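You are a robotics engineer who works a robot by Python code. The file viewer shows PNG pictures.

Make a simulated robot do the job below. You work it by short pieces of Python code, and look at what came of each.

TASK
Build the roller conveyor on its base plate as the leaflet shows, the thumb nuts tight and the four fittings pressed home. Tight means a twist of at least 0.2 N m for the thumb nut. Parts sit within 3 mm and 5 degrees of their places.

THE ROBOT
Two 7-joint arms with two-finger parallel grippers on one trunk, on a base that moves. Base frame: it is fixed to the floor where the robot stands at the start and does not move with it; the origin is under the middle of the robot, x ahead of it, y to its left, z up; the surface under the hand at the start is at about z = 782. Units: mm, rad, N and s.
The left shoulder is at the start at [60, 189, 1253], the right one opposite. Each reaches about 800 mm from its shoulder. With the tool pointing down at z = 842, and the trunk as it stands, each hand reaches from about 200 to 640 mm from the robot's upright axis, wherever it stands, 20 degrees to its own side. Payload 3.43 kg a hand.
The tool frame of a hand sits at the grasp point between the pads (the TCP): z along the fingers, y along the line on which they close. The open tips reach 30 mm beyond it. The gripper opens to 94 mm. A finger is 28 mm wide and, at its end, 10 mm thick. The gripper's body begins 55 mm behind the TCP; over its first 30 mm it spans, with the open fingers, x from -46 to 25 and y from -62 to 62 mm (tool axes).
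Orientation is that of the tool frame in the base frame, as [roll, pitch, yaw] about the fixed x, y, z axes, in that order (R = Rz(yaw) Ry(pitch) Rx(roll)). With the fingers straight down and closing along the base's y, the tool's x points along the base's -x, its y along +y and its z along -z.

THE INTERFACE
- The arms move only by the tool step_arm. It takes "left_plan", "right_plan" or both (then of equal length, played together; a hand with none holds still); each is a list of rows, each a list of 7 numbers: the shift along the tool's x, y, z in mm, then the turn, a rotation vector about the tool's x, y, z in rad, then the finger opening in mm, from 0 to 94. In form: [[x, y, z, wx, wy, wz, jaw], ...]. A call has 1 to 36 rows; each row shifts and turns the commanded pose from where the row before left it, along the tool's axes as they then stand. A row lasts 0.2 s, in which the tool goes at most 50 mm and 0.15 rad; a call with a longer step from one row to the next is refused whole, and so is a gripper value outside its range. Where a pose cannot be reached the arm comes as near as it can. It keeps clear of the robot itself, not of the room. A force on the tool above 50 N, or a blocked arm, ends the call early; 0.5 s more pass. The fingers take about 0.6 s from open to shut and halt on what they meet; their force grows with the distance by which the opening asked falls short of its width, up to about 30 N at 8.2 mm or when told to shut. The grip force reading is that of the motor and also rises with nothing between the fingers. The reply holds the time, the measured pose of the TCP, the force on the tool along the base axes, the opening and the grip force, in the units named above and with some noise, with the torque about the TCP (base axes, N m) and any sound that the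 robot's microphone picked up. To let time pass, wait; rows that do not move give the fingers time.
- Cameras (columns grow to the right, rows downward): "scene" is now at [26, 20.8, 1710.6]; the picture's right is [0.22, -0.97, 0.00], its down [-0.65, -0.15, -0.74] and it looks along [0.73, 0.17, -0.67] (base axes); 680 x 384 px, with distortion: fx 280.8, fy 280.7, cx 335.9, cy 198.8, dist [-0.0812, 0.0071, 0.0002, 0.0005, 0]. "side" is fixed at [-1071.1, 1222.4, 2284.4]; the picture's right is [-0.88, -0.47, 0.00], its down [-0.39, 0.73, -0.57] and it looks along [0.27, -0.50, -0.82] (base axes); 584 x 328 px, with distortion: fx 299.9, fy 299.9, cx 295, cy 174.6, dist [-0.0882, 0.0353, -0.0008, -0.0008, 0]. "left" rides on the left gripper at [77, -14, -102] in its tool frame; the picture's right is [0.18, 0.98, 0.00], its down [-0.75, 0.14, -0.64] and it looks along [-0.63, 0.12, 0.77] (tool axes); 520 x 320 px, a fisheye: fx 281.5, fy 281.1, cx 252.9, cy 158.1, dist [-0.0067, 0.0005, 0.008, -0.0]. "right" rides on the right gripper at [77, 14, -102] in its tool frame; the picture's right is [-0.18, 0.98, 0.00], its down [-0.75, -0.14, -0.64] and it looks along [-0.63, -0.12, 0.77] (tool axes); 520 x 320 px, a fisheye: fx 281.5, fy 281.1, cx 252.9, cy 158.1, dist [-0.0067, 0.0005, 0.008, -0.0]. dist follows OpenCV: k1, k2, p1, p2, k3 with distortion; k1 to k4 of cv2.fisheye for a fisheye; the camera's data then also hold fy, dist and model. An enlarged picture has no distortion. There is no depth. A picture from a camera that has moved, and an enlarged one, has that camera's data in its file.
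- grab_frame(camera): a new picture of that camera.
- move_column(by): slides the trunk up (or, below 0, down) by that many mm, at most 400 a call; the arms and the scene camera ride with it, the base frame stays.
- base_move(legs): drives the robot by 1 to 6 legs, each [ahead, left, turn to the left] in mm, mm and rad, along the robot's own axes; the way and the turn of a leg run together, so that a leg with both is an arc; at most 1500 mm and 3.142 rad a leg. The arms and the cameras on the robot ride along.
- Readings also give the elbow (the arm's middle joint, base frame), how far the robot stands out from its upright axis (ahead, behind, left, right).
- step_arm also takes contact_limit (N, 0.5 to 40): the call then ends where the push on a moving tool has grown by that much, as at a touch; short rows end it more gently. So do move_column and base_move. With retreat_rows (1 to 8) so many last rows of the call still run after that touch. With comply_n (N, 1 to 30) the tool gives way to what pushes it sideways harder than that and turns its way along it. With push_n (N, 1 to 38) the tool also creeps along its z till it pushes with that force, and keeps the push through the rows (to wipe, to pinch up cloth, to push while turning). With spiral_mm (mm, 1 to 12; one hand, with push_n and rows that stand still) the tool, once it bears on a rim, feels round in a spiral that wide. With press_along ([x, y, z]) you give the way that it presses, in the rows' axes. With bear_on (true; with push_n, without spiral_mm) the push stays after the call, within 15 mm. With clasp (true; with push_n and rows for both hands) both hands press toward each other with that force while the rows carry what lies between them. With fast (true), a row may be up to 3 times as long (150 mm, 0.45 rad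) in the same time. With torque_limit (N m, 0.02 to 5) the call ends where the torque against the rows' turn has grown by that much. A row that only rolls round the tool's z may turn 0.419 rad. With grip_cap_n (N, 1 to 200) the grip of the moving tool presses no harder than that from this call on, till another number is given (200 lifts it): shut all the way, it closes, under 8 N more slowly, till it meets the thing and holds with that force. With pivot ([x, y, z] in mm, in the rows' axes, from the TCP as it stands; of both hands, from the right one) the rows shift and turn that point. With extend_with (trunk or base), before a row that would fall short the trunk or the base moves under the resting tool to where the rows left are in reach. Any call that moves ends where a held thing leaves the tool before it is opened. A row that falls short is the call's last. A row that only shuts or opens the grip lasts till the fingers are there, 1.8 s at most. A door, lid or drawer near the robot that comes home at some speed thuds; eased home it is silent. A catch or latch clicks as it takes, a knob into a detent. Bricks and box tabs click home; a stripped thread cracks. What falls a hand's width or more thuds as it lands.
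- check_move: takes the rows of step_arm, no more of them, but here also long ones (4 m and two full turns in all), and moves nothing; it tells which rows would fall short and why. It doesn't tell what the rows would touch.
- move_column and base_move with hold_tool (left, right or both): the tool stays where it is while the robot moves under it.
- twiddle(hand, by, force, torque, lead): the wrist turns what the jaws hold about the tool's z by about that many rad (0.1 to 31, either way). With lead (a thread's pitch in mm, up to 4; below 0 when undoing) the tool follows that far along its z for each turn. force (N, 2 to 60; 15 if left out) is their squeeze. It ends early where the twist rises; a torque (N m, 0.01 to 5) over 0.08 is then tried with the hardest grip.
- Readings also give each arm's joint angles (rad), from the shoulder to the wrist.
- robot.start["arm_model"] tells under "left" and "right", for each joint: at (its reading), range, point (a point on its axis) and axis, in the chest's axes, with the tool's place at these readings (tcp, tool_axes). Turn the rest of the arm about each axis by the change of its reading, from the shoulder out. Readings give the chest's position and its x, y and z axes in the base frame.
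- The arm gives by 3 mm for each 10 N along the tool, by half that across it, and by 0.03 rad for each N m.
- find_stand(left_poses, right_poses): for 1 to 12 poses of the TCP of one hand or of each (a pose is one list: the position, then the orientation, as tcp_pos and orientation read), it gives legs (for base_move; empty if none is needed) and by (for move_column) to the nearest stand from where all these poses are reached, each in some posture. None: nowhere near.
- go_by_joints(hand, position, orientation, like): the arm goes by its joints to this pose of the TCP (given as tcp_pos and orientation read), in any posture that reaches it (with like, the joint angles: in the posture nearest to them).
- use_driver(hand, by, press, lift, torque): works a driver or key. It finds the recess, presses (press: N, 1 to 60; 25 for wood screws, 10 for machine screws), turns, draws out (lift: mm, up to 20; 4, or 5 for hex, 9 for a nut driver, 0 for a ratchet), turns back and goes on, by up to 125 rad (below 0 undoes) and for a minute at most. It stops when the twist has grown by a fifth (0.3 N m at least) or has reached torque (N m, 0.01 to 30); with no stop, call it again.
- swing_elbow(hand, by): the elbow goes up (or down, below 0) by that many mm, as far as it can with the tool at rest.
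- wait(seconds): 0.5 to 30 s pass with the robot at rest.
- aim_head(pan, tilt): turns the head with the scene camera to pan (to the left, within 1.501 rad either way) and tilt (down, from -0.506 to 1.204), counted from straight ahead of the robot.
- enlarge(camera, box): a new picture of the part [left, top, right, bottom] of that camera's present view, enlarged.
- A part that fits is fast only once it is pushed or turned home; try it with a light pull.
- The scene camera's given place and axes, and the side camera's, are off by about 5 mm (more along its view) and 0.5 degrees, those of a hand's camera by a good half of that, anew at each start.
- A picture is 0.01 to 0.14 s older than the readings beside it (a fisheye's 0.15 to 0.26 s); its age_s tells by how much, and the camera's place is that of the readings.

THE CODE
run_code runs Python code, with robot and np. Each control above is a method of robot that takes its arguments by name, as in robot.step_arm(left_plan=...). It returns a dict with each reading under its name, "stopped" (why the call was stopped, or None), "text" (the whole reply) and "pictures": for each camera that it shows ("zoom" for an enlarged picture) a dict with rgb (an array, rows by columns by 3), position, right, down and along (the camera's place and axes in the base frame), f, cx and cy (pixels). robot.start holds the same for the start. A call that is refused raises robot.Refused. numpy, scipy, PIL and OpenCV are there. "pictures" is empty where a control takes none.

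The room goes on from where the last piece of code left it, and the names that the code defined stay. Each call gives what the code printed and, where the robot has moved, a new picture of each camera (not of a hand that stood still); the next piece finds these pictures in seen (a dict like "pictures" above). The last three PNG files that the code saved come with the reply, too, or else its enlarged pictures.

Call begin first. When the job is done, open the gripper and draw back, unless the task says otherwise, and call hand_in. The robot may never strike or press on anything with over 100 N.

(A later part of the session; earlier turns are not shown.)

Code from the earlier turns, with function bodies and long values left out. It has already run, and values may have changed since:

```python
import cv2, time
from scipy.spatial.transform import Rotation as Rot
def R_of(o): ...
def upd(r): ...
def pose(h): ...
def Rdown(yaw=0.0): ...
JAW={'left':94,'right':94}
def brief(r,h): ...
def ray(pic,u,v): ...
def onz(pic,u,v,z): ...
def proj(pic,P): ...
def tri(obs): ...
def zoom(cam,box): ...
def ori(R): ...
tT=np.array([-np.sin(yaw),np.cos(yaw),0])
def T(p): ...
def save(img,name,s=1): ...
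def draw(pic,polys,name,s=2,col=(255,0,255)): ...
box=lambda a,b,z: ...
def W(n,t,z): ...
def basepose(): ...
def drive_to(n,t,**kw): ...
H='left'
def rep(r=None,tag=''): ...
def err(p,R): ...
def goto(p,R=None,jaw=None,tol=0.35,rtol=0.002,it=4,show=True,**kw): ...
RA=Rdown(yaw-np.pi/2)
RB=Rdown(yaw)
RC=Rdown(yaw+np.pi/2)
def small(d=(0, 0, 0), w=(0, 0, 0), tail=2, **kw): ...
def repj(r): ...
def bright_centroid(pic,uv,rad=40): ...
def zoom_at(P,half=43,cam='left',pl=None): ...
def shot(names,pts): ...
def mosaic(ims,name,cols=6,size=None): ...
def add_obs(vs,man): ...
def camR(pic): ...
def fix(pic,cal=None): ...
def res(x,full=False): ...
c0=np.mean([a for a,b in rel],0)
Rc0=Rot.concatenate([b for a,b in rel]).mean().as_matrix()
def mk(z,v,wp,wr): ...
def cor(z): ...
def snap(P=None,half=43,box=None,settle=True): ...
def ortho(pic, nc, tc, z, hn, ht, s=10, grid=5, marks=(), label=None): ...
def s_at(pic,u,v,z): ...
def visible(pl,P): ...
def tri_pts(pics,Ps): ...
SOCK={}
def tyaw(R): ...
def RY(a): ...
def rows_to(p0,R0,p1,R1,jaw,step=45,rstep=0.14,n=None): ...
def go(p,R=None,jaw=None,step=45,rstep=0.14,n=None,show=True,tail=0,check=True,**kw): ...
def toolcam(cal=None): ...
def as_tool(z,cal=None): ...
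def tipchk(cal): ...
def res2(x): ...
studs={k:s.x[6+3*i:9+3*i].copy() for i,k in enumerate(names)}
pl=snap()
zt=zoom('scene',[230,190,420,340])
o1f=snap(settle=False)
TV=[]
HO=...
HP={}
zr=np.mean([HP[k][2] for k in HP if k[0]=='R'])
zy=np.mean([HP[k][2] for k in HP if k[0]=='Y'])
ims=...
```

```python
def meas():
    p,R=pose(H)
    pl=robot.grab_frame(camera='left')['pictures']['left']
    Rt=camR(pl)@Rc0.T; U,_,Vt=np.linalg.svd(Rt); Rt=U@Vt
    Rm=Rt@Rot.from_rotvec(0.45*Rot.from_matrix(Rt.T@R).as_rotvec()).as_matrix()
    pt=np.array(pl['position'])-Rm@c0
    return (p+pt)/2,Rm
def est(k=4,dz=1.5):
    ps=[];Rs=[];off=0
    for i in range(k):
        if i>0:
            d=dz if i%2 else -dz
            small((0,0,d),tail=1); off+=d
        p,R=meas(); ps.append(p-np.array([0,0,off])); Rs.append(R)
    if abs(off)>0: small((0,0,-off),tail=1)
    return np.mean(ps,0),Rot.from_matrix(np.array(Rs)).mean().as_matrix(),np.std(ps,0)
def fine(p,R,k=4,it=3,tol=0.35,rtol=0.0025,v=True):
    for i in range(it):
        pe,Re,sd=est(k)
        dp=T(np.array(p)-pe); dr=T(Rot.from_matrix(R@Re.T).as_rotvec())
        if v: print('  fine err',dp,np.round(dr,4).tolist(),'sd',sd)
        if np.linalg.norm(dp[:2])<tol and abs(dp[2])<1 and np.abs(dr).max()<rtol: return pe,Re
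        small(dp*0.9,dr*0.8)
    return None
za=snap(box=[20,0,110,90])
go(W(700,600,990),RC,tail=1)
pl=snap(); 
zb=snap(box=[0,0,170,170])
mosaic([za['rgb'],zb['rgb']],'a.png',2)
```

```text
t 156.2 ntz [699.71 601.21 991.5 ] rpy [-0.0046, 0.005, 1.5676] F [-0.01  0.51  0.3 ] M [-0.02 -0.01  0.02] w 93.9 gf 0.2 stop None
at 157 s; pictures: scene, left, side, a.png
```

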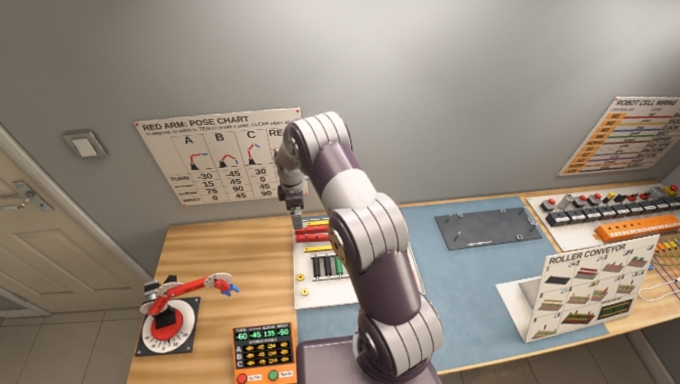

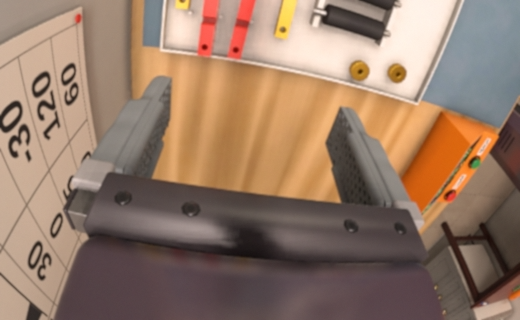

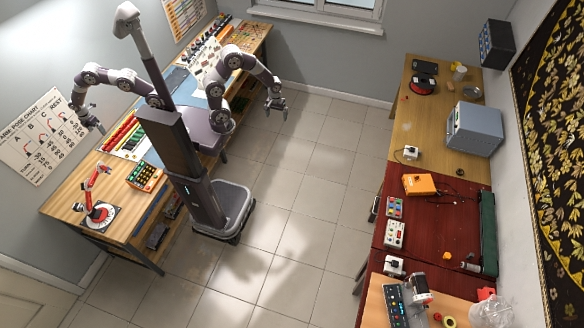

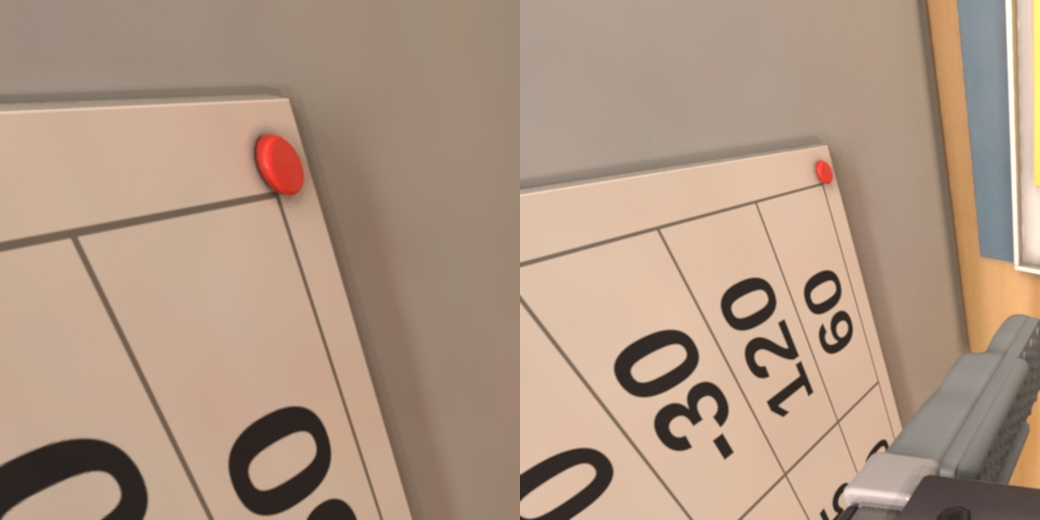

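```python
P,e=tri([(za,281,165),(zb,304,172),(zt,297,10)]); print(T(P),e)
P,e=tri([(za,281,165),(zb,304,172)]); print(T(P),e)
print(T(onz(zb,410,100,782)))
Rg=RY(-np.pi/2+0.0004)
go(W(720,454,930),Rg,tail=1,rstep=0.15)
pg=W(748.95,454.25,850)
go(pg,Rg,jaw=23,tail=3)
fine(pg,Rg)
rep()
z=snap(box=[170,0,340,170]); save(z['rgb'],'a.png')
```

```text
[823.13 565.73 932.96] [3.09, 3.2, 6.07]
[841.17 570.7  901.54] [0.29, 0.29]
[847.6  551.66 782.  ]
 t 162.4 ntz [721.75 453.78 928.6 ] rpy [-0.0046, 0.006, -1.5756] F [-0.27 -0.36 -0.8 ] M [ 0.01 -0.   -0.02] w 93.9 gf 0.0 stop None
 t 163.8 ntz [750.67 456.4  848.7 ] rpy [0.0076, -0.006, -1.5666] F [-0.21 -0.06  0.8 ] M [ 0.    0.   -0.01] w 23.0 gf 0.1 stop None
  fine err [-0.09 -1.53  0.91] [0.0056, 0.0072, -0.0044] sd [0.42 0.54 0.38]
  fine err [0.09 0.29 0.13] [-0.0056, -0.0014, 0.0035] sd [0.63 0.4  0.58]
  fine err [-0.32 -0.27  0.24] [0.0035, -0.0029, -0.0045] sd [0.4  0.38 0.4 ]
 t 172.3 ntz [748.16 454.31 850.1 ] rpy [-0.0006, 0.003, -1.5706] F [0.62 0.6  0.4 ] M [ 0.    0.   -0.03] w 23.0 gf 0.0 stop None
at 173 s; pictures: scene, left, side, a.png
```

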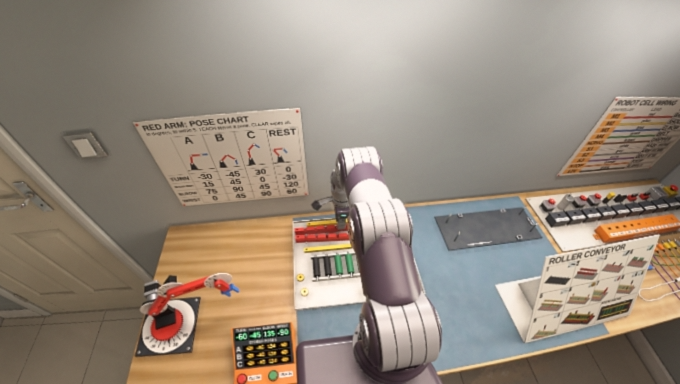

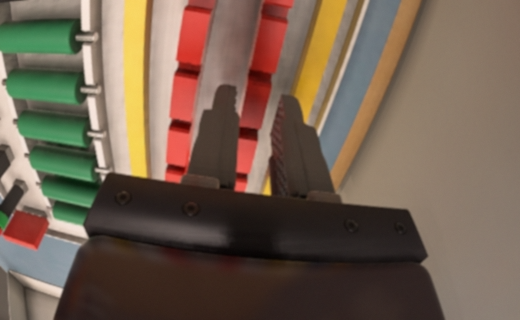

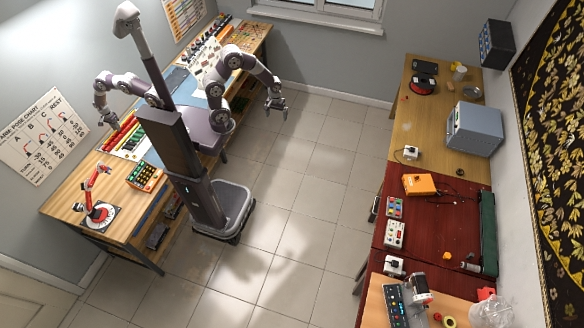

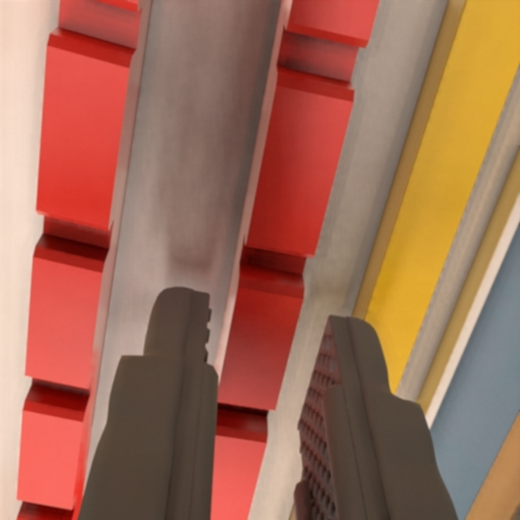

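```python
def down(dz,lim=4,step=2.0,show=True,**kw):
    n=int(np.ceil(abs(dz)/step)); p0,R0=pose(H); d=R0.T@np.array([0,0,-dz/n])
    r=upd(robot.step_arm(left_plan=[[*map(float,d),0,0,0,JAW[H]]]*n,contact_limit=lim,**kw))
    if show: rep(r,'down')
    return r
def grip(w=0,show=True,**kw):
    JAW[H]=w
    r=upd(robot.step_arm(left_plan=[[0,0,0,0,0,0,float(w)]]*2,**kw))
    if show: rep(r,'grip')
    return r
def up(dz,step=20,show=True,tail=1,**kw):
    n=int(np.ceil(abs(dz)/step)); p0,R0=pose(H); d=R0.T@np.array([0,0,dz/n])
    r=upd(robot.step_arm(left_plan=[[*map(float,d),0,0,0,JAW[H]]]*n+[[0,0,0,0,0,0,JAW[H]]]*tail,**kw))
    if show: rep(r,'up')
    return r
def ortho_tool(z,zt,xc=35,yc=0,hx=35,hy=20,s=12,marks=()):
    # rectified view of plane z=zt in the tool frame: up=+x tool, right=+y tool
    q=as_tool(z); Hh,Ww=int(2*hx*s),int(2*hy*s)
    xx=xc+hx-(np.arange(Hh)+0.5)/s; yy=yc-hy+(np.arange(Ww)+0.5)/s
    Y,X=np.meshgrid(yy,xx); P=np.stack([X,Y,np.full_like(X,zt)],-1).reshape(-1,3)
    c=(P-q['position'])@camR(q); uv=np.stack([c[:,0]/c[:,2]*q['f']+q['cx'],c[:,1]/c[:,2]*q['f']+q['cy']],1).reshape(Hh,Ww,2).astype(np.float32)
    raw=cv2.remap(np.ascontiguousarray(z['rgb']),uv[...,0],uv[...,1],cv2.INTER_CUBIC); im=raw.copy()
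    for g in np.arange(np.ceil((xc-hx)/5)*5,xc+hx,5):
        y=int(round((xc+hx-g)*s-0.5)); cv2.line(im,(0,y),(8,y),(255,0,255),1); cv2.putText(im,'%d'%g,(10,y+4),0,0.38,(255,0,255),1,cv2.LINE_AA)
    for g in np.arange(np.ceil((yc-hy)/5)*5,yc+hy,5):
        x=int(round((g-yc+hy)*s-0.5)); cv2.line(im,(x,0),(x,8),(255,0,255),1); cv2.putText(im,'%d'%g,(x-6,20),0,0.38,(255,0,255),1,cv2.LINE_AA)
    for m in marks:
        m=np.atleast_2d(m); qq=np.stack([(m[:,1]-yc+hy)*s-0.5,(xc+hx-m[:,0])*s-0.5],1)
        if len(qq)==1: cv2.drawMarker(im,tuple(int(round(a)) for a in qq[0]),(0,255,255),cv2.MARKER_CROSS,11,1)
        else: cv2.polylines(im,[np.round(qq*16).astype(np.int32)],False,(0,255,255),1,cv2.LINE_AA,4)
    return im,raw,xx,yy
r=down(24)
if not r['stopped']:
    grip(0)
    zg0=snap(box=[200,0,330,130]); pg0=meas(); print(T(pg0[0]),tyaw(pg0[1])+np.pi/2)
    up(12,step=4); up(30,step=15)
    zg1=snap(box=[200,0,330,130]); rep()
    mosaic([ortho_tool(zg0,13.2)[0],ortho_tool(zg1,13.2)[0]],'a.png',2)
```

```text
down t 175.5 ntz [748.54 453.02 827.3 ] rpy [-0.0006, 0.001, -1.5706] F [-0.25 -0.26  0.8 ] M [0.01 0.05 0.02] w 23.0 gf 0.1 stop None
grip t 176.3 ntz [748.48 453.23 827.3 ] rpy [0.0016, 0.002, -1.5736] F [-0.58 -0.4   1.6 ] M [-0.3   0.   -0.06] w 13.7 gf 29.9 stop None
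[748.48 454.12 826.83] -0.0008824612767099893
up t 177.8 ntz [747.28 453.35 836.9 ] rpy [0.0006, -0.001, -1.5706] F [ 0.15  0.28 -1.  ] M [-0.01  0.02  0.  ] w 13.7 gf 30.4 stop None
up t 178.6 ntz [747.57 454.41 868.5 ] rpy [0.0006, -0.001, -1.5706] F [-0.11 -0.59 -1.1 ] M [ 0.   -0.03  0.01] w 13.7 gf 29.9 stop None
 t 179.1 ntz [747.47 454.43 868.5 ] rpy [0.0006, -0.001, -1.5706] F [ 1.01  0.53 -2.6 ] M [ 0.    0.01 -0.02] w 13.7 gf 30.0 stop None
at 179 s; pictures: scene, left, side, a.png
```

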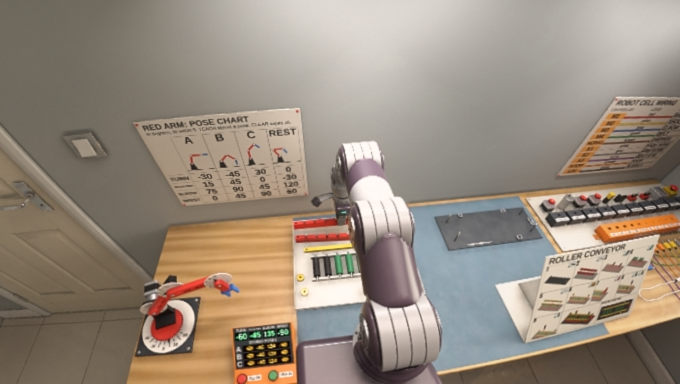

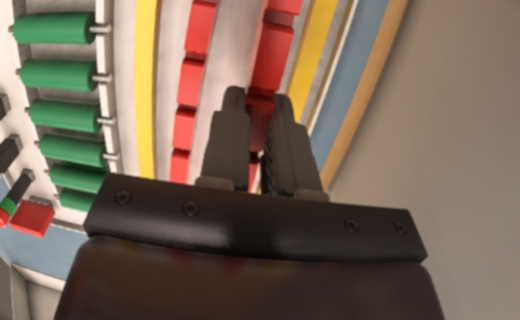

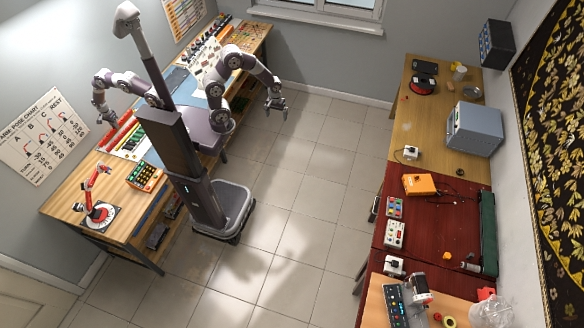

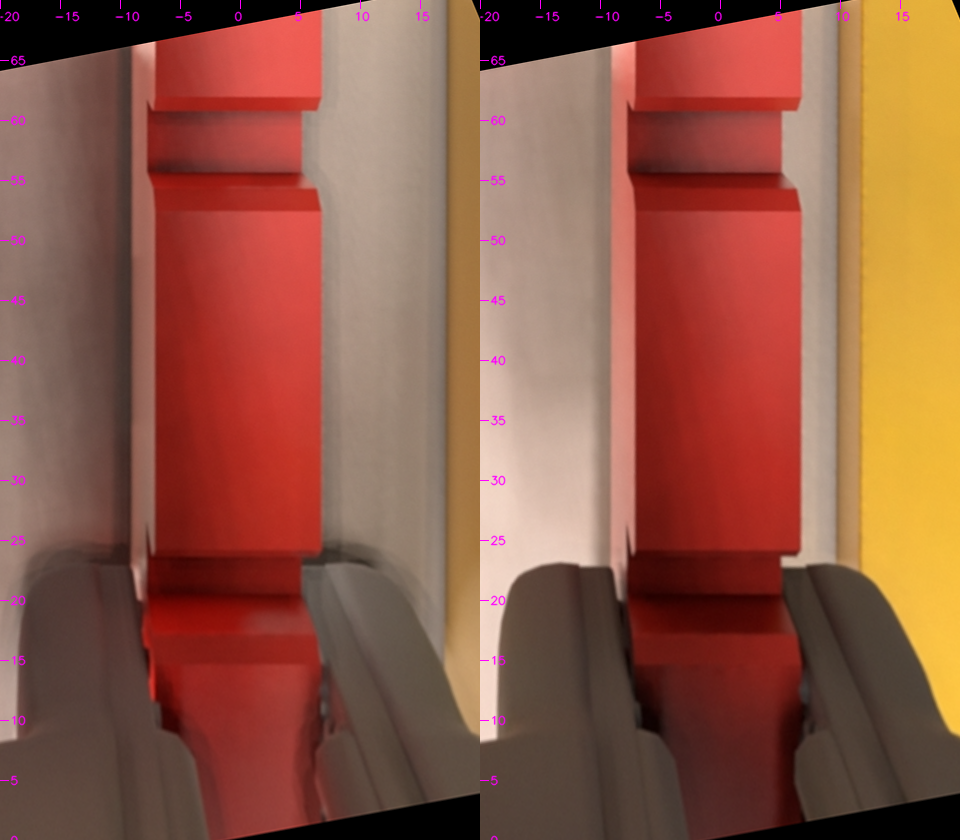

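```python
def to_plate(t=-60):
    if T(basepose()[0])[0]>59: drive_to(55,T(basepose()[0])[1])
    drive_to(55,t)
    upd(robot.wait(seconds=1.0))
go(W(735,454,950),RA,tail=1)
to_plate()
rep()
PY=0.0034
pf=(studs['FL']+studs['FR'])/2; pn=(studs['NL']+studs['NR'])/2; print(T(pf),T(pn))
Rp=RY(-np.pi/2+PY)
go(np.r_[pf[:2],900],Rp,tail=2)
SVb=[snap(W(*SOCK[k])) for k in ('refl','sens')]
zg2=snap(box=[200,0,330,130])
ims=[ortho(z,*SOCK[k],20,20,s=12,marks=[[SOCK[k][:2]]]) for z,k in zip(SVb,('refl','sens'))]
mosaic(ims,'a.png',2); save(ortho_tool(zg2,14)[0],'b.png')
```

```text
t 180.2 ntz [736.34 452.98 947.6 ] rpy [-0.0006, -0.001, -1.5706] F [ 0.2  -0.04 -1.2 ] M [ 0.    0.02 -0.04] w 13.7 gf 29.9 stop None
base at [ 53.86 501.59   0.  ] dh -0.0032 stop None
base at [ 55.66 -60.     0.  ] dh 0.0028 stop None
 t 186.1 ntz [ 724.91 -104.71  949.4 ] rpy [-0.0004, 0.001, -1.5666] F [-0.18  0.13 -0.8 ] M [-0.04  0.02  0.  ] w 13.7 gf 29.4 stop None
[ 730.78 -121.76  843.38] [ 646.69 -122.    843.17]
 t 187.1 ntz [ 730.12 -121.5   901.5 ] rpy [-0.0004, 0.001, -1.5666] F [ 0.81 -0.04 -1.1 ] M [-0.03  0.02 -0.01] w 13.7 gf 29.7 stop None
at 189 s; pictures: scene, right, left, side, a.png, b.png
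```

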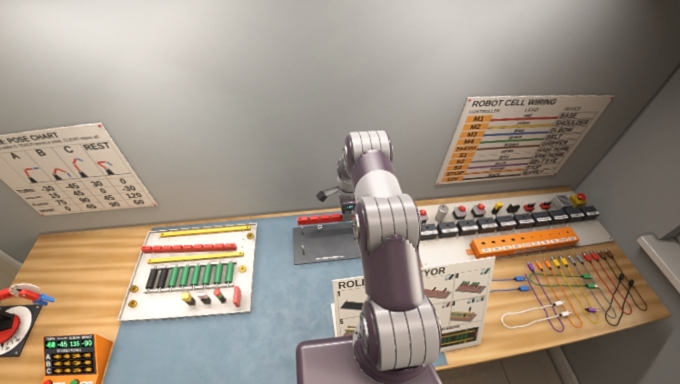

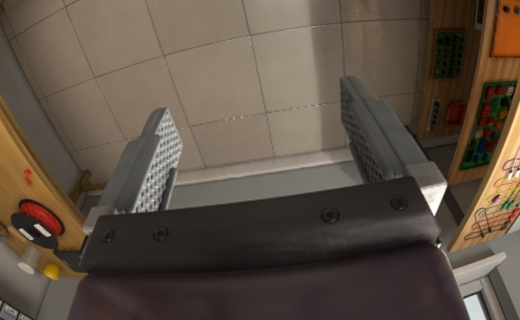

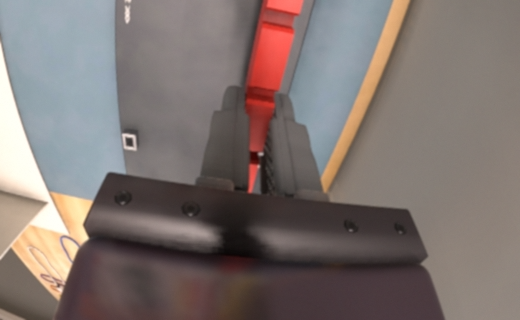

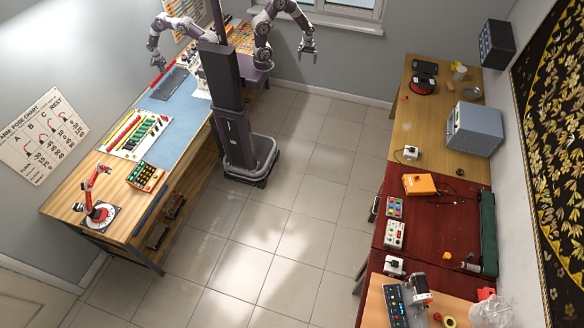

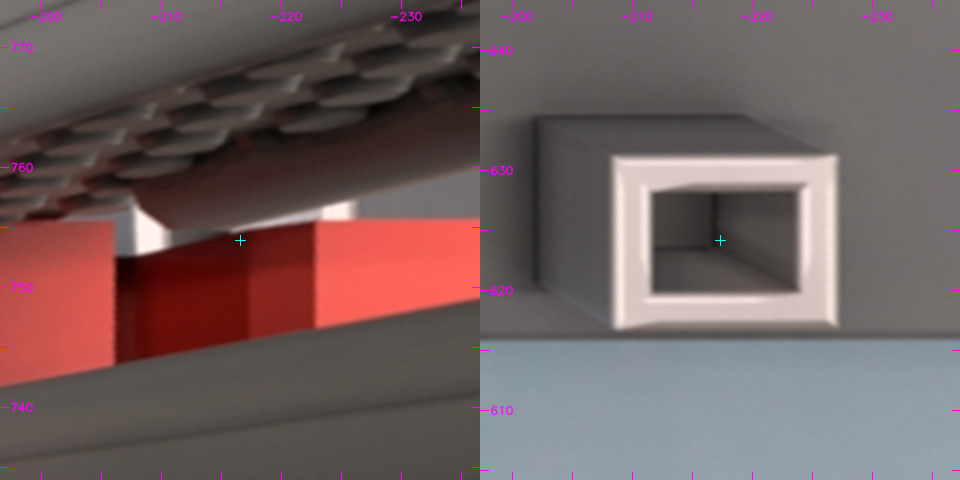

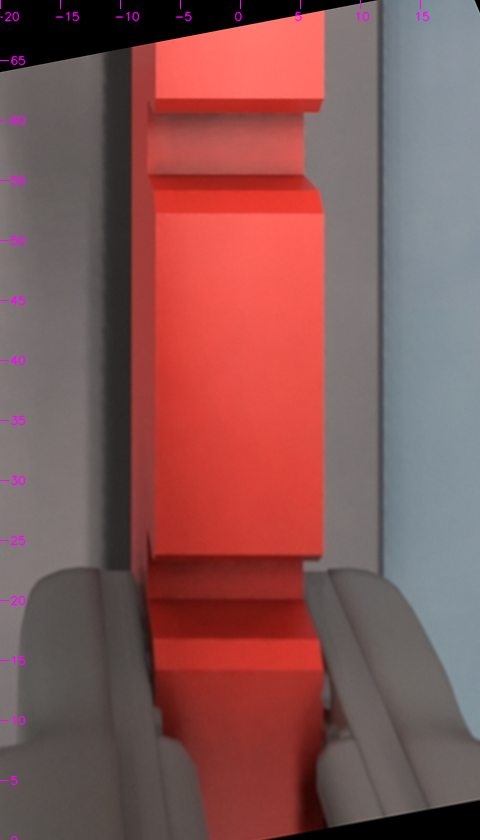

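```python
def fine(p,R,k=4,it=4,tol=0.35,rtol=0.0035,v=True):
    for i in range(it):
        pe,Re,sd=est(k)
        dp=T(np.array(p)-pe); dr=T(Rot.from_matrix(R@Re.T).as_rotvec())
        if v: print('  fine err',dp,np.round(dr,4).tolist())
        if np.linalg.norm(dp[:2])<tol and abs(dp[2])<1 and np.abs(dr).max()<rtol: return pe,Re
        if i<it-1 or np.linalg.norm(dp[:2])>0.7: small(dp*0.8,np.where(np.abs(dr)>0.002,dr*0.55,0))
    return None
pp=np.r_[pf[:2],889]
go(pp,Rp,tail=1)
fine(pp,Rp)
zs1=zoom('scene',[280,200,380,260])
r=down(14,lim=3,step=1.0)
zs2=zoom('scene',[280,200,380,260])
```

```text
t 189.2 ntz [ 730.38 -122.35  889.1 ] rpy [-0.0026, -0.001, -1.5666] F [-0.23  0.96 -0.8 ] M [-0.02  0.02  0.01] w 13.7 gf 29.9 stop None
  fine err [-0.07  0.08  1.13] [-0.0007, -0.0008, 0.0004]
  fine err [-0.63  0.34  0.63] [-0.0, -0.0001, 0.0008]
  fine err [-0.35  0.4  -0.43] [-0.0009, -0.0004, 0.0003]
  fine err [-0.2  -0.33  0.07] [0.0002, -0.0009, 0.0015]
down t 203.2 ntz [ 729.31 -122.06  874.2 ] rpy [0.0006, 0.0, -1.5696] F [ 0.37  0.95 -1.  ] M [0.01 0.03 0.04] w 13.7 gf 29.9 stop None
at 203 s; pictures: scene, left, side, 433_zoom.png, 435_zoom.png
```

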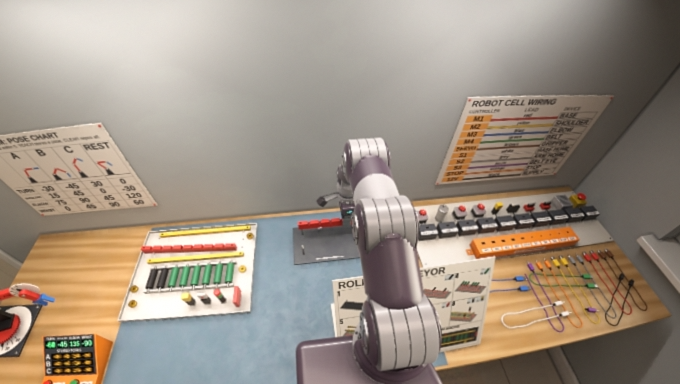

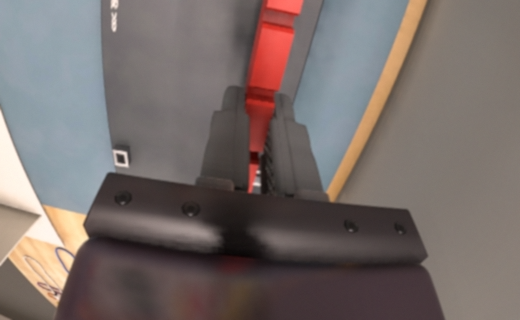

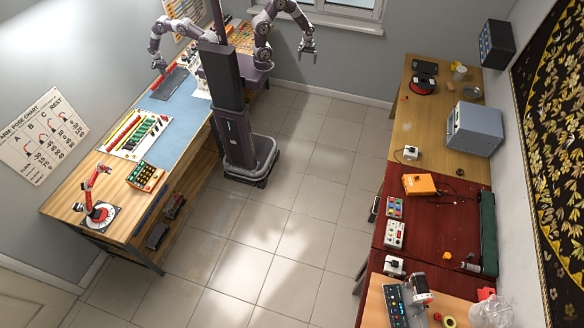

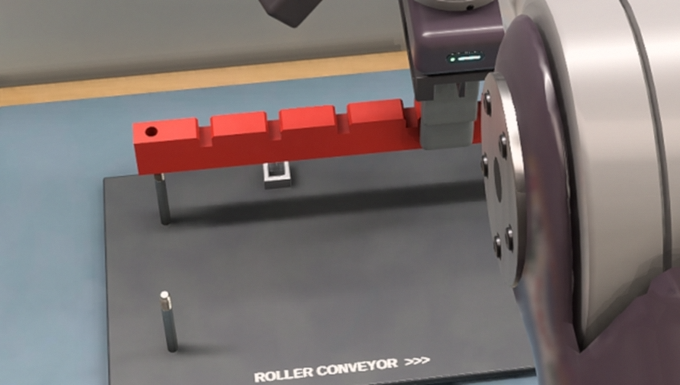

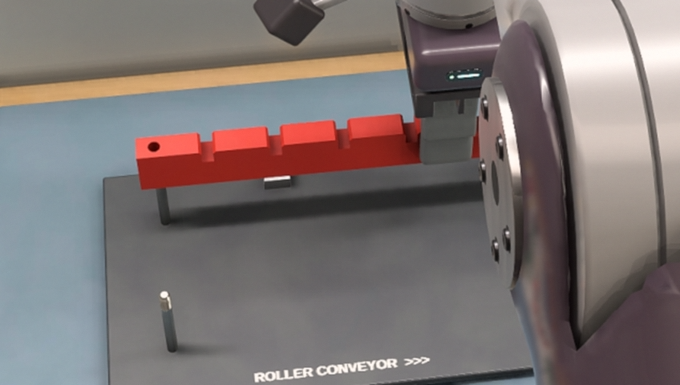

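```python
r=down(48,lim=6,step=1.5)
r=upd(robot.wait(seconds=0.5)); rep()
zs2=zoom('scene',[280,200,380,260])
```

```text
down t 210.2 ntz [ 730.17 -120.69  831.3 ] rpy [0.0006, 0.0, -1.5696] F [-0.83  0.45  0.8 ] M [0.27 0.06 0.11] w 13.7 gf 29.8 stop stopped in row 32 (left hand): the force on the tool changed by as much as was asked; the commanded pose now lies on the row's line, as far along as the tool got
 t 210.7 ntz [ 730.28 -120.61  831.3 ] rpy [0.0006, 0.0, -1.5696] F [-0.79  0.14 -1.1 ] M [0.13 0.03 0.05] w 13.7 gf 29.8 stop None
at 211 s; pictures: scene, left, side, 439_zoom.png
```

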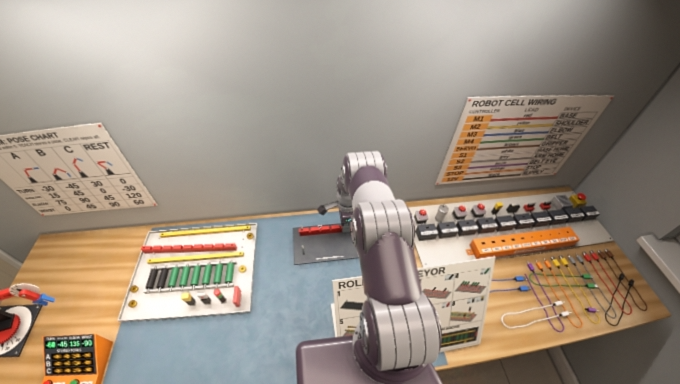

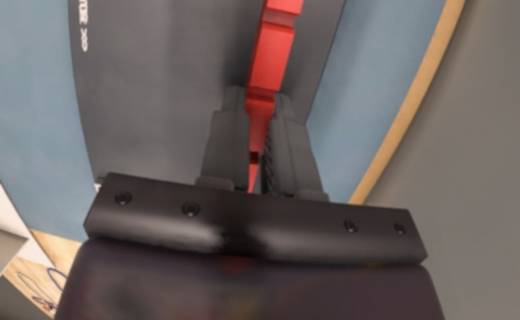

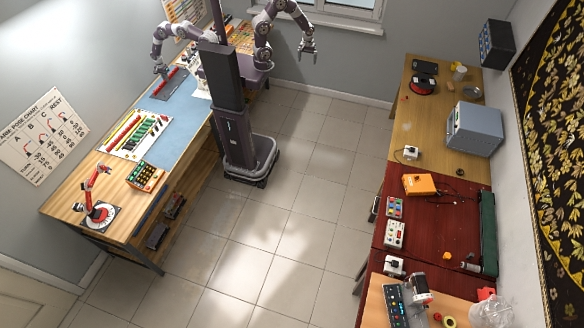

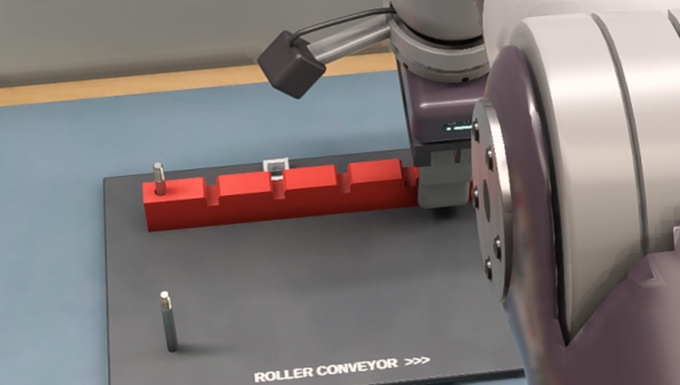

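```python
grip(28); up(30,step=10); 
go(W(700,-250,920),RA,tail=1)
z=snap(box=[170,0,350,180]); save(z['rgb'],'a.png',2)
```

```text
grip t 211.4 ntz [ 730.1  -120.48  831.2 ] rpy [-0.0016, 0.0, -1.5696] F [ 0.72 -0.54 -0.2 ] M [ 0.02 -0.    0.  ] w 28.5 gf 0.1 stop None
up t 212.4 ntz [ 730.89 -121.74  861.5 ] rpy [0.0006, 0.0, -1.5696] F [ 0.43 -0.99 -1.5 ] M [-0.01 -0.01 -0.02] w 28.5 gf 0.0 stop None
 t 213.8 ntz [ 701.45 -250.96  917.6 ] rpy [-0.0016, 0.002, -1.5696] F [0.37 0.95 0.5 ] M [ 0.01  0.01 -0.01] w 28.5 gf 0.0 stop None
at 214 s; pictures: scene, left, side, a.png
```

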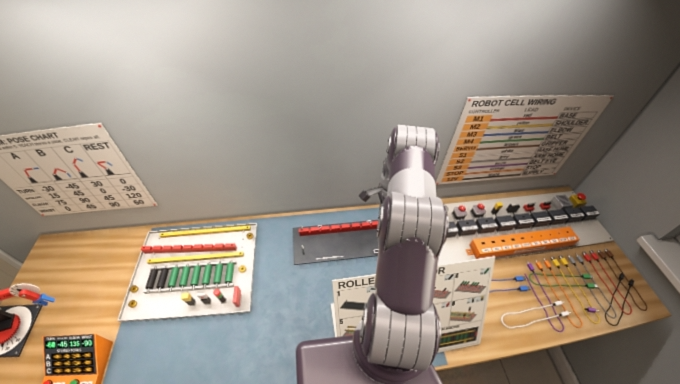

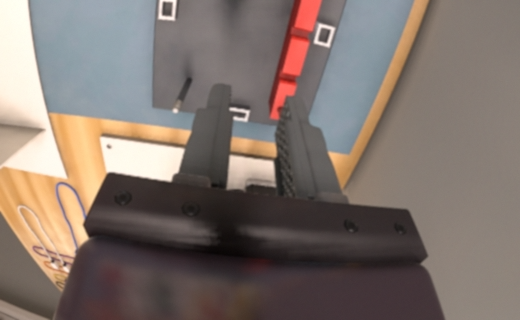

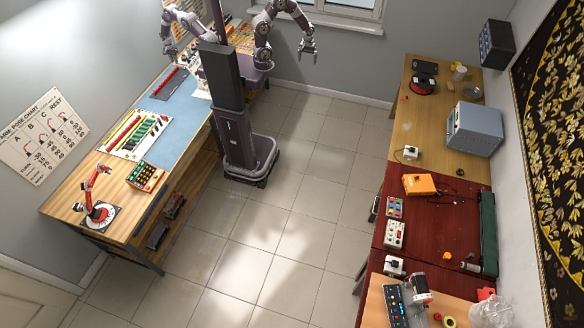

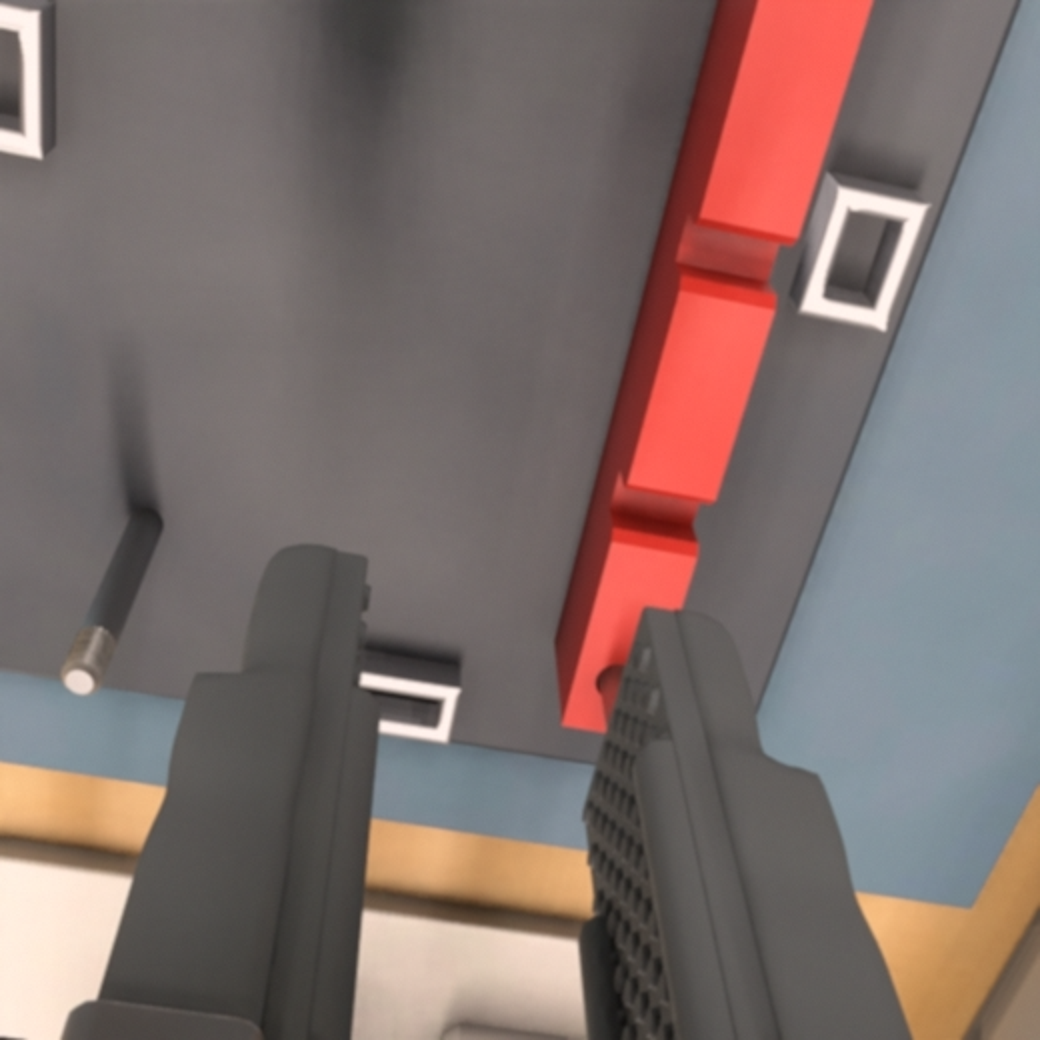

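```python
def carry(n=690,z=960,R=None,jaw=None):
    tb=T(basepose()[0])[1]
    p=T(pose(H)[0])
    if p[2]<z-15: go(W(p[0],p[1],z),None,show=False)
    go(W(n,tb-60,z),R,jaw=jaw,show=False,rstep=0.15)
def to_tray(t=500,n=55):
    drive_to(55,t)
    if n>59: drive_to(n,t)
    upd(robot.wait(seconds=1.0))
carry(); to_tray(510)
Rg=RY(-np.pi/2-0.0594); pg=W(706.66,452.67,850)
go(pg+[0,0,30],Rg,jaw=24); go(pg,Rg,tail=2)
fine(pg,Rg,k=3,it=2,tol=0.5)
r=down(23.5)
if not r['stopped']:
    grip(0); pg0=meas(); print(T(pg0[0]),tyaw(pg0[1])+np.pi/2)
    up(12,step=4); up(30,step=15)
    zg1=snap(box=[200,0,330,130]); rep()
    save(ortho_tool(zg1,14)[0],'a.png')
```

```text
base at [ 60.22 517.72   0.  ] dh -0.0032 stop None
 t 221.5 ntz [708.24 451.53 881.8 ] rpy [-0.0046, -0.002, -1.6286] F [0.27 0.36 0.3 ] M [0.   0.01 0.  ] w 23.5 gf 0.0 stop None
 t 222.3 ntz [704.51 452.81 849.9 ] rpy [0.0036, 0.007, -1.6286] F [-0.58 -0.4   0.7 ] M [-0.01  0.01  0.02] w 23.5 gf 0.1 stop None
  fine err [ 1.02 -1.1   0.31] [-0.0069, 0.0038, -0.0018]
  fine err [ 0.14 -0.76 -0.5 ] [0.0016, 0.0004, -0.002]
down t 228.8 ntz [708.34 451.51 826.3 ] rpy [0.0016, -0.001, -1.6276] F [-0.18  0.13 -0.3 ] M [-0.03 -0.01  0.03] w 23.5 gf 0.0 stop None
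grip t 229.6 ntz [707.96 451.68 826.3 ] rpy [0.0006, -0.001, -1.6276] F [-1.22  0.02  1.2 ] M [ 0.3  -0.01  0.08] w 13.6 gf 30.0 stop None
[707.66 452.58 826.51] -0.05768579281763975
up t 230.6 ntz [706.9  452.59 838.8 ] rpy [0.0006, -0.001, -1.6276] F [ 0.19  0.47 -1.8 ] M [-0.01 -0.02  0.02] w 13.6 gf 30.3 stop None
up t 231.4 ntz [707.   453.69 867.2 ] rpy [0.0006, -0.001, -1.6276] F [ 0.68 -0.73 -2.2 ] M [ 0.02 -0.02 -0.01] w 13.6 gf 29.9 stop None
 t 231.9 ntz [707.3  453.63 866.7 ] rpy [0.0006, -0.001, -1.6276] F [-0.35 -0.24 -1.3 ] M [-0.03 -0.    0.  ] w 13.6 gf 30.4 stop None
at 232 s; pictures: scene, right, left, side, a.png
```

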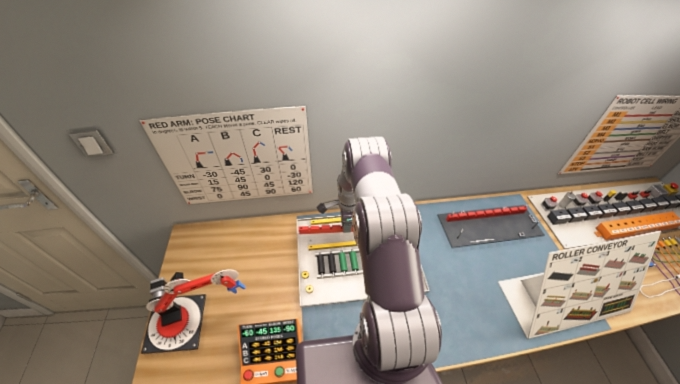

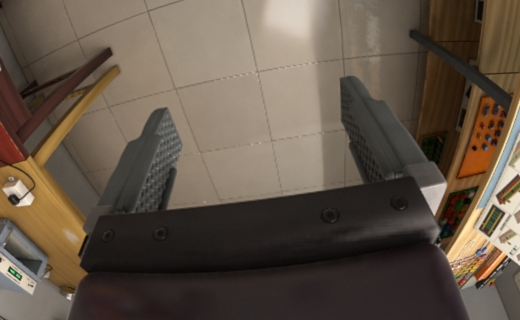

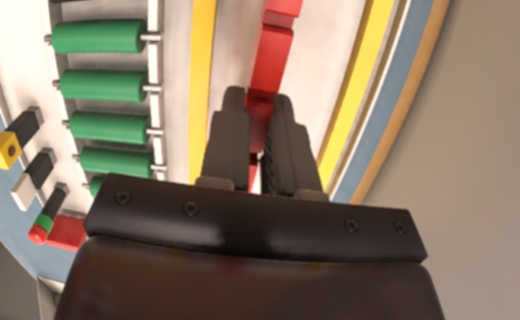

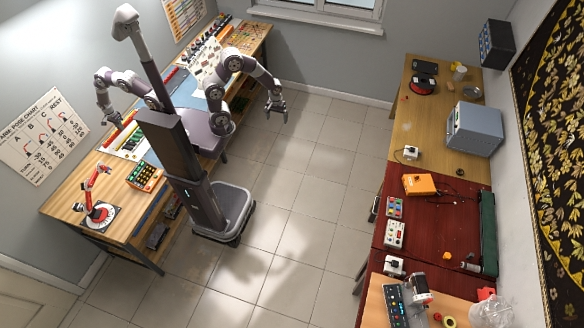

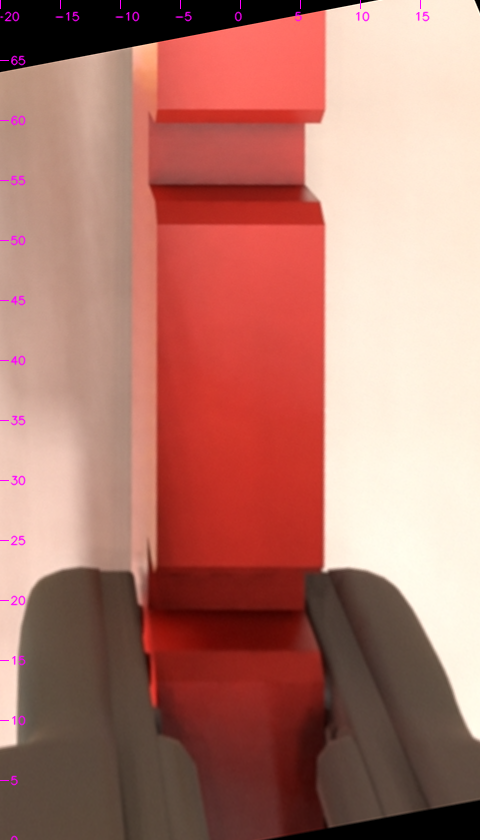

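```python
def to_plate(t=-60):
    if T(basepose()[0])[0]>63: drive_to(54,T(basepose()[0])[1])
    drive_to(54,t)
    upd(robot.wait(seconds=1.0))
carry(n=660,z=950,R=RA); to_plate()
pp=np.r_[pn[:2],889]+0.9*tT
go(pp+[0,0,15],Rp,tail=1); go(pp,Rp,tail=1)
fine(pp,Rp)
r=down(14,lim=3,step=1.0)
zs2=zoom('scene',[280,200,380,260])
```

```text
base at [ 52.59 -55.59   0.  ] dh -0.0062 stop None
 t 239.1 ntz [ 646.27 -121.65  903.5 ] rpy [-0.0016, -0.001, -1.5676] F [ 0.5   0.52 -1.  ] M [-0.03  0.01 -0.01] w 13.6 gf 29.7 stop None
 t 239.9 ntz [ 647.04 -121.89  888.8 ] rpy [-0.0016, -0.001, -1.5676] F [-0.21 -1.18 -0.9 ] M [ 0.03 -0.02  0.  ] w 13.6 gf 30.5 stop None
  fine err [ 0.3  -0.45 -0.2 ] [0.0019, -0.0022, -0.001]
  fine err [-0.12 -0.36 -0.47] [0.0016, -0.0024, -0.0007]
  fine err [ 0.34 -0.07  0.07] [0.0013, -0.0024, -0.0014]
down t 251.7 ntz [ 646.67 -121.72  875.  ] rpy [-0.0016, -0.001, -1.5676] F [-0.82 -0.06 -1.5 ] M [0.02 0.05 0.02] w 13.6 gf 30.1 stop None
at 252 s; pictures: scene, right, left, side, 517_zoom.png
```

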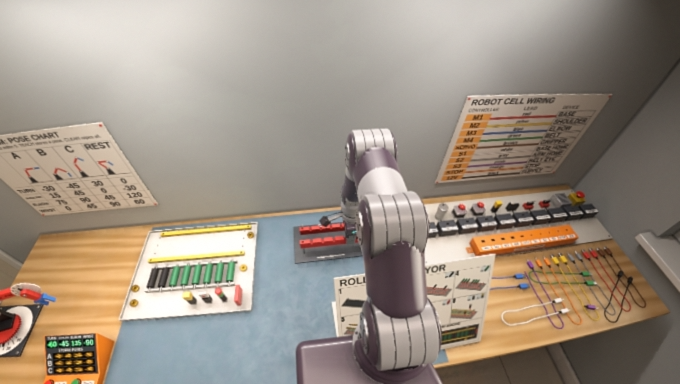

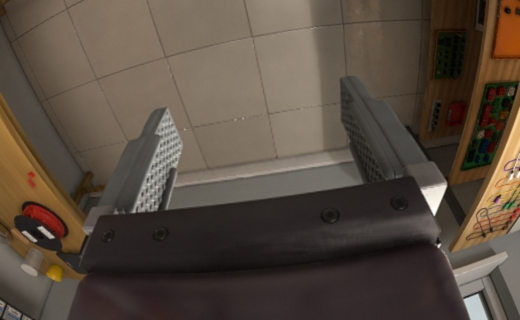

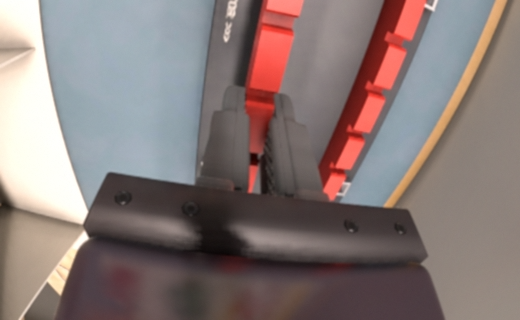

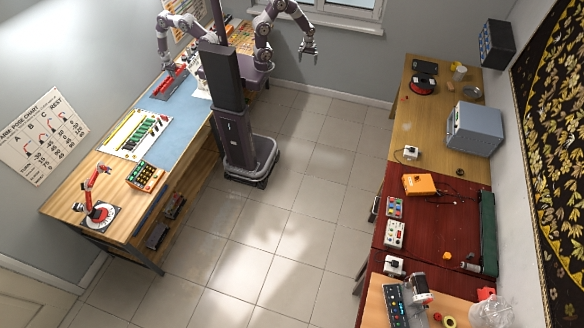

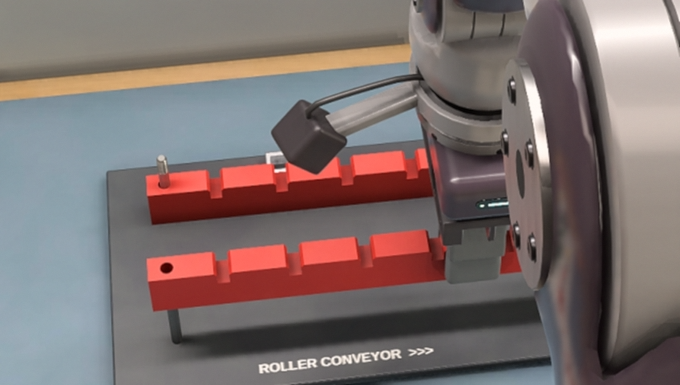

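```python
r=down(48,lim=6,step=1.5)
if pose(H)[0][2]<833:
    grip(28); up(30,step=10)
    NV=[]
    for p,R in (((689,10,930),RA),((689,-250,930),RA),((689,-250,930),RC),((689,10,930),RC)):
        go(W(*p),R,jaw=94,tail=1,show=False,rstep=0.15); NV.append(snap(box=[160,0,350,190]))
    ims=[ortho(NV[0],689,-20,817,55,85,s=4.5),ortho(NV[1],689,-260,817,55,85,s=4.5),ortho(NV[3],689,0,817,55,85,s=4.5),ortho(NV[2],689,-230,817,55,85,s=4.5)]
    mosaic(ims,'a.png',2)
```

```text
down t 258.7 ntz [ 647.2  -121.01  831.4 ] rpy [0.0026, -0.001, -1.5666] F [0.05 0.3  0.6 ] M [0.43 0.01 0.03] w 13.6 gf 29.9 stop stopped in row 32 (left hand): the force on the tool changed by as much as was asked; the commanded pose now lies on the row's line, as far along as the tool got
grip t 259.4 ntz [ 647.95 -123.07  831.9 ] rpy [0.0026, 0.001, -1.5646] F [-0.19 -0.47  0.  ] M [-0.01  0.03  0.01] w 27.3 gf 0.1 stop None
up t 260.4 ntz [ 645.38 -120.98  860.4 ] rpy [0.0026, 0.001, -1.5646] F [ 0.01 -0.51  0.  ] M [-0.01 -0.01 -0.01] w 27.3 gf 0.0 stop None
at 273 s; pictures: scene, left, side, a.png
```

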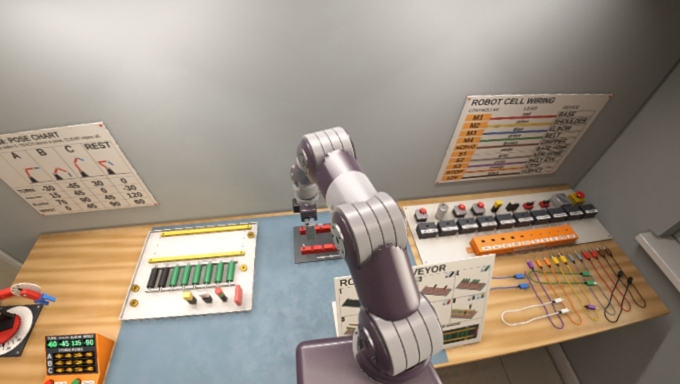

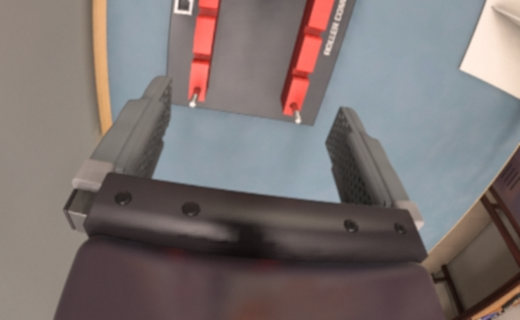

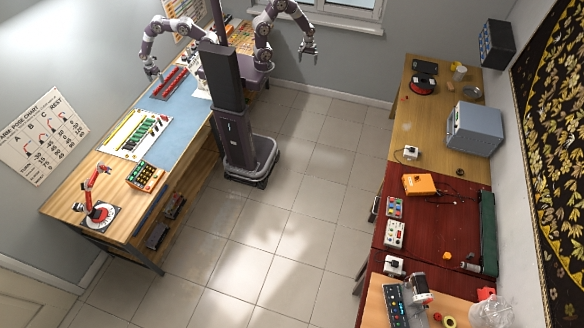

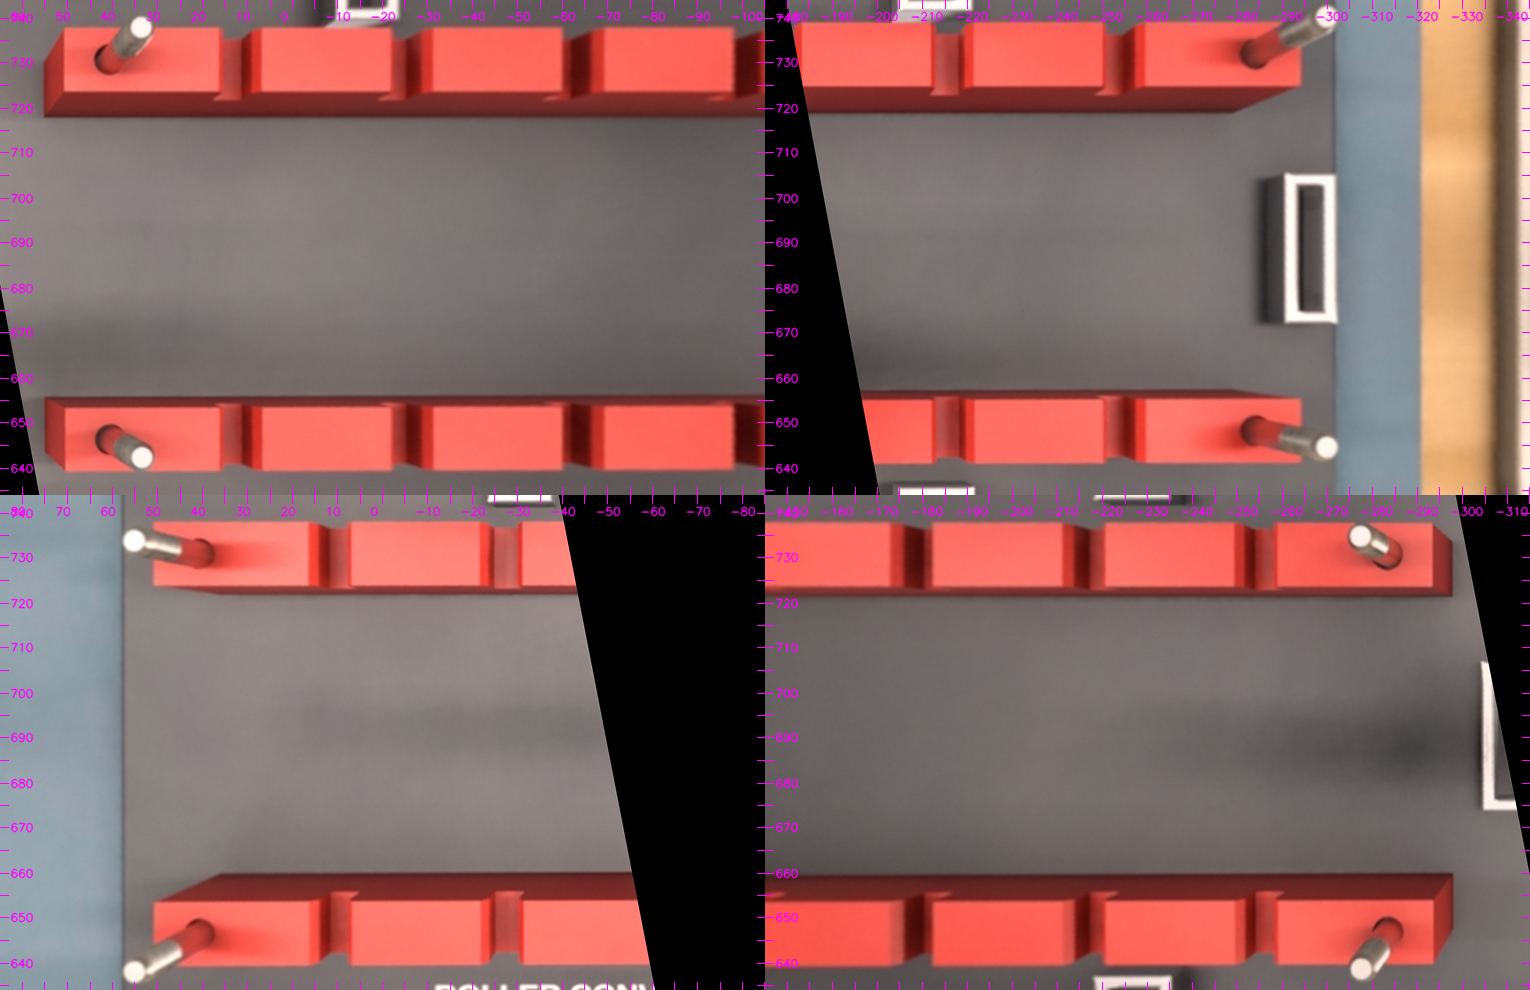

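```python
carry(n=620,z=950,R=RB); to_tray(500)
RV=[]
for p,R in (((590,540,920),RB),((590,430,920),RB),((590,320,920),RB),((595,330,920),RA),((595,560,920),RA)):
    go(W(*p),R,jaw=94,tail=1,show=False,rstep=0.15); RV.append(snap(box=[140,0,370,180]))
mosaic([z['rgb'] for z in RV],'a.png',3)
```

```text
base at [ 54.57 508.37   0.  ] dh -0.0062 stop None
at 293 s; pictures: scene, right, left, side, a.png
```

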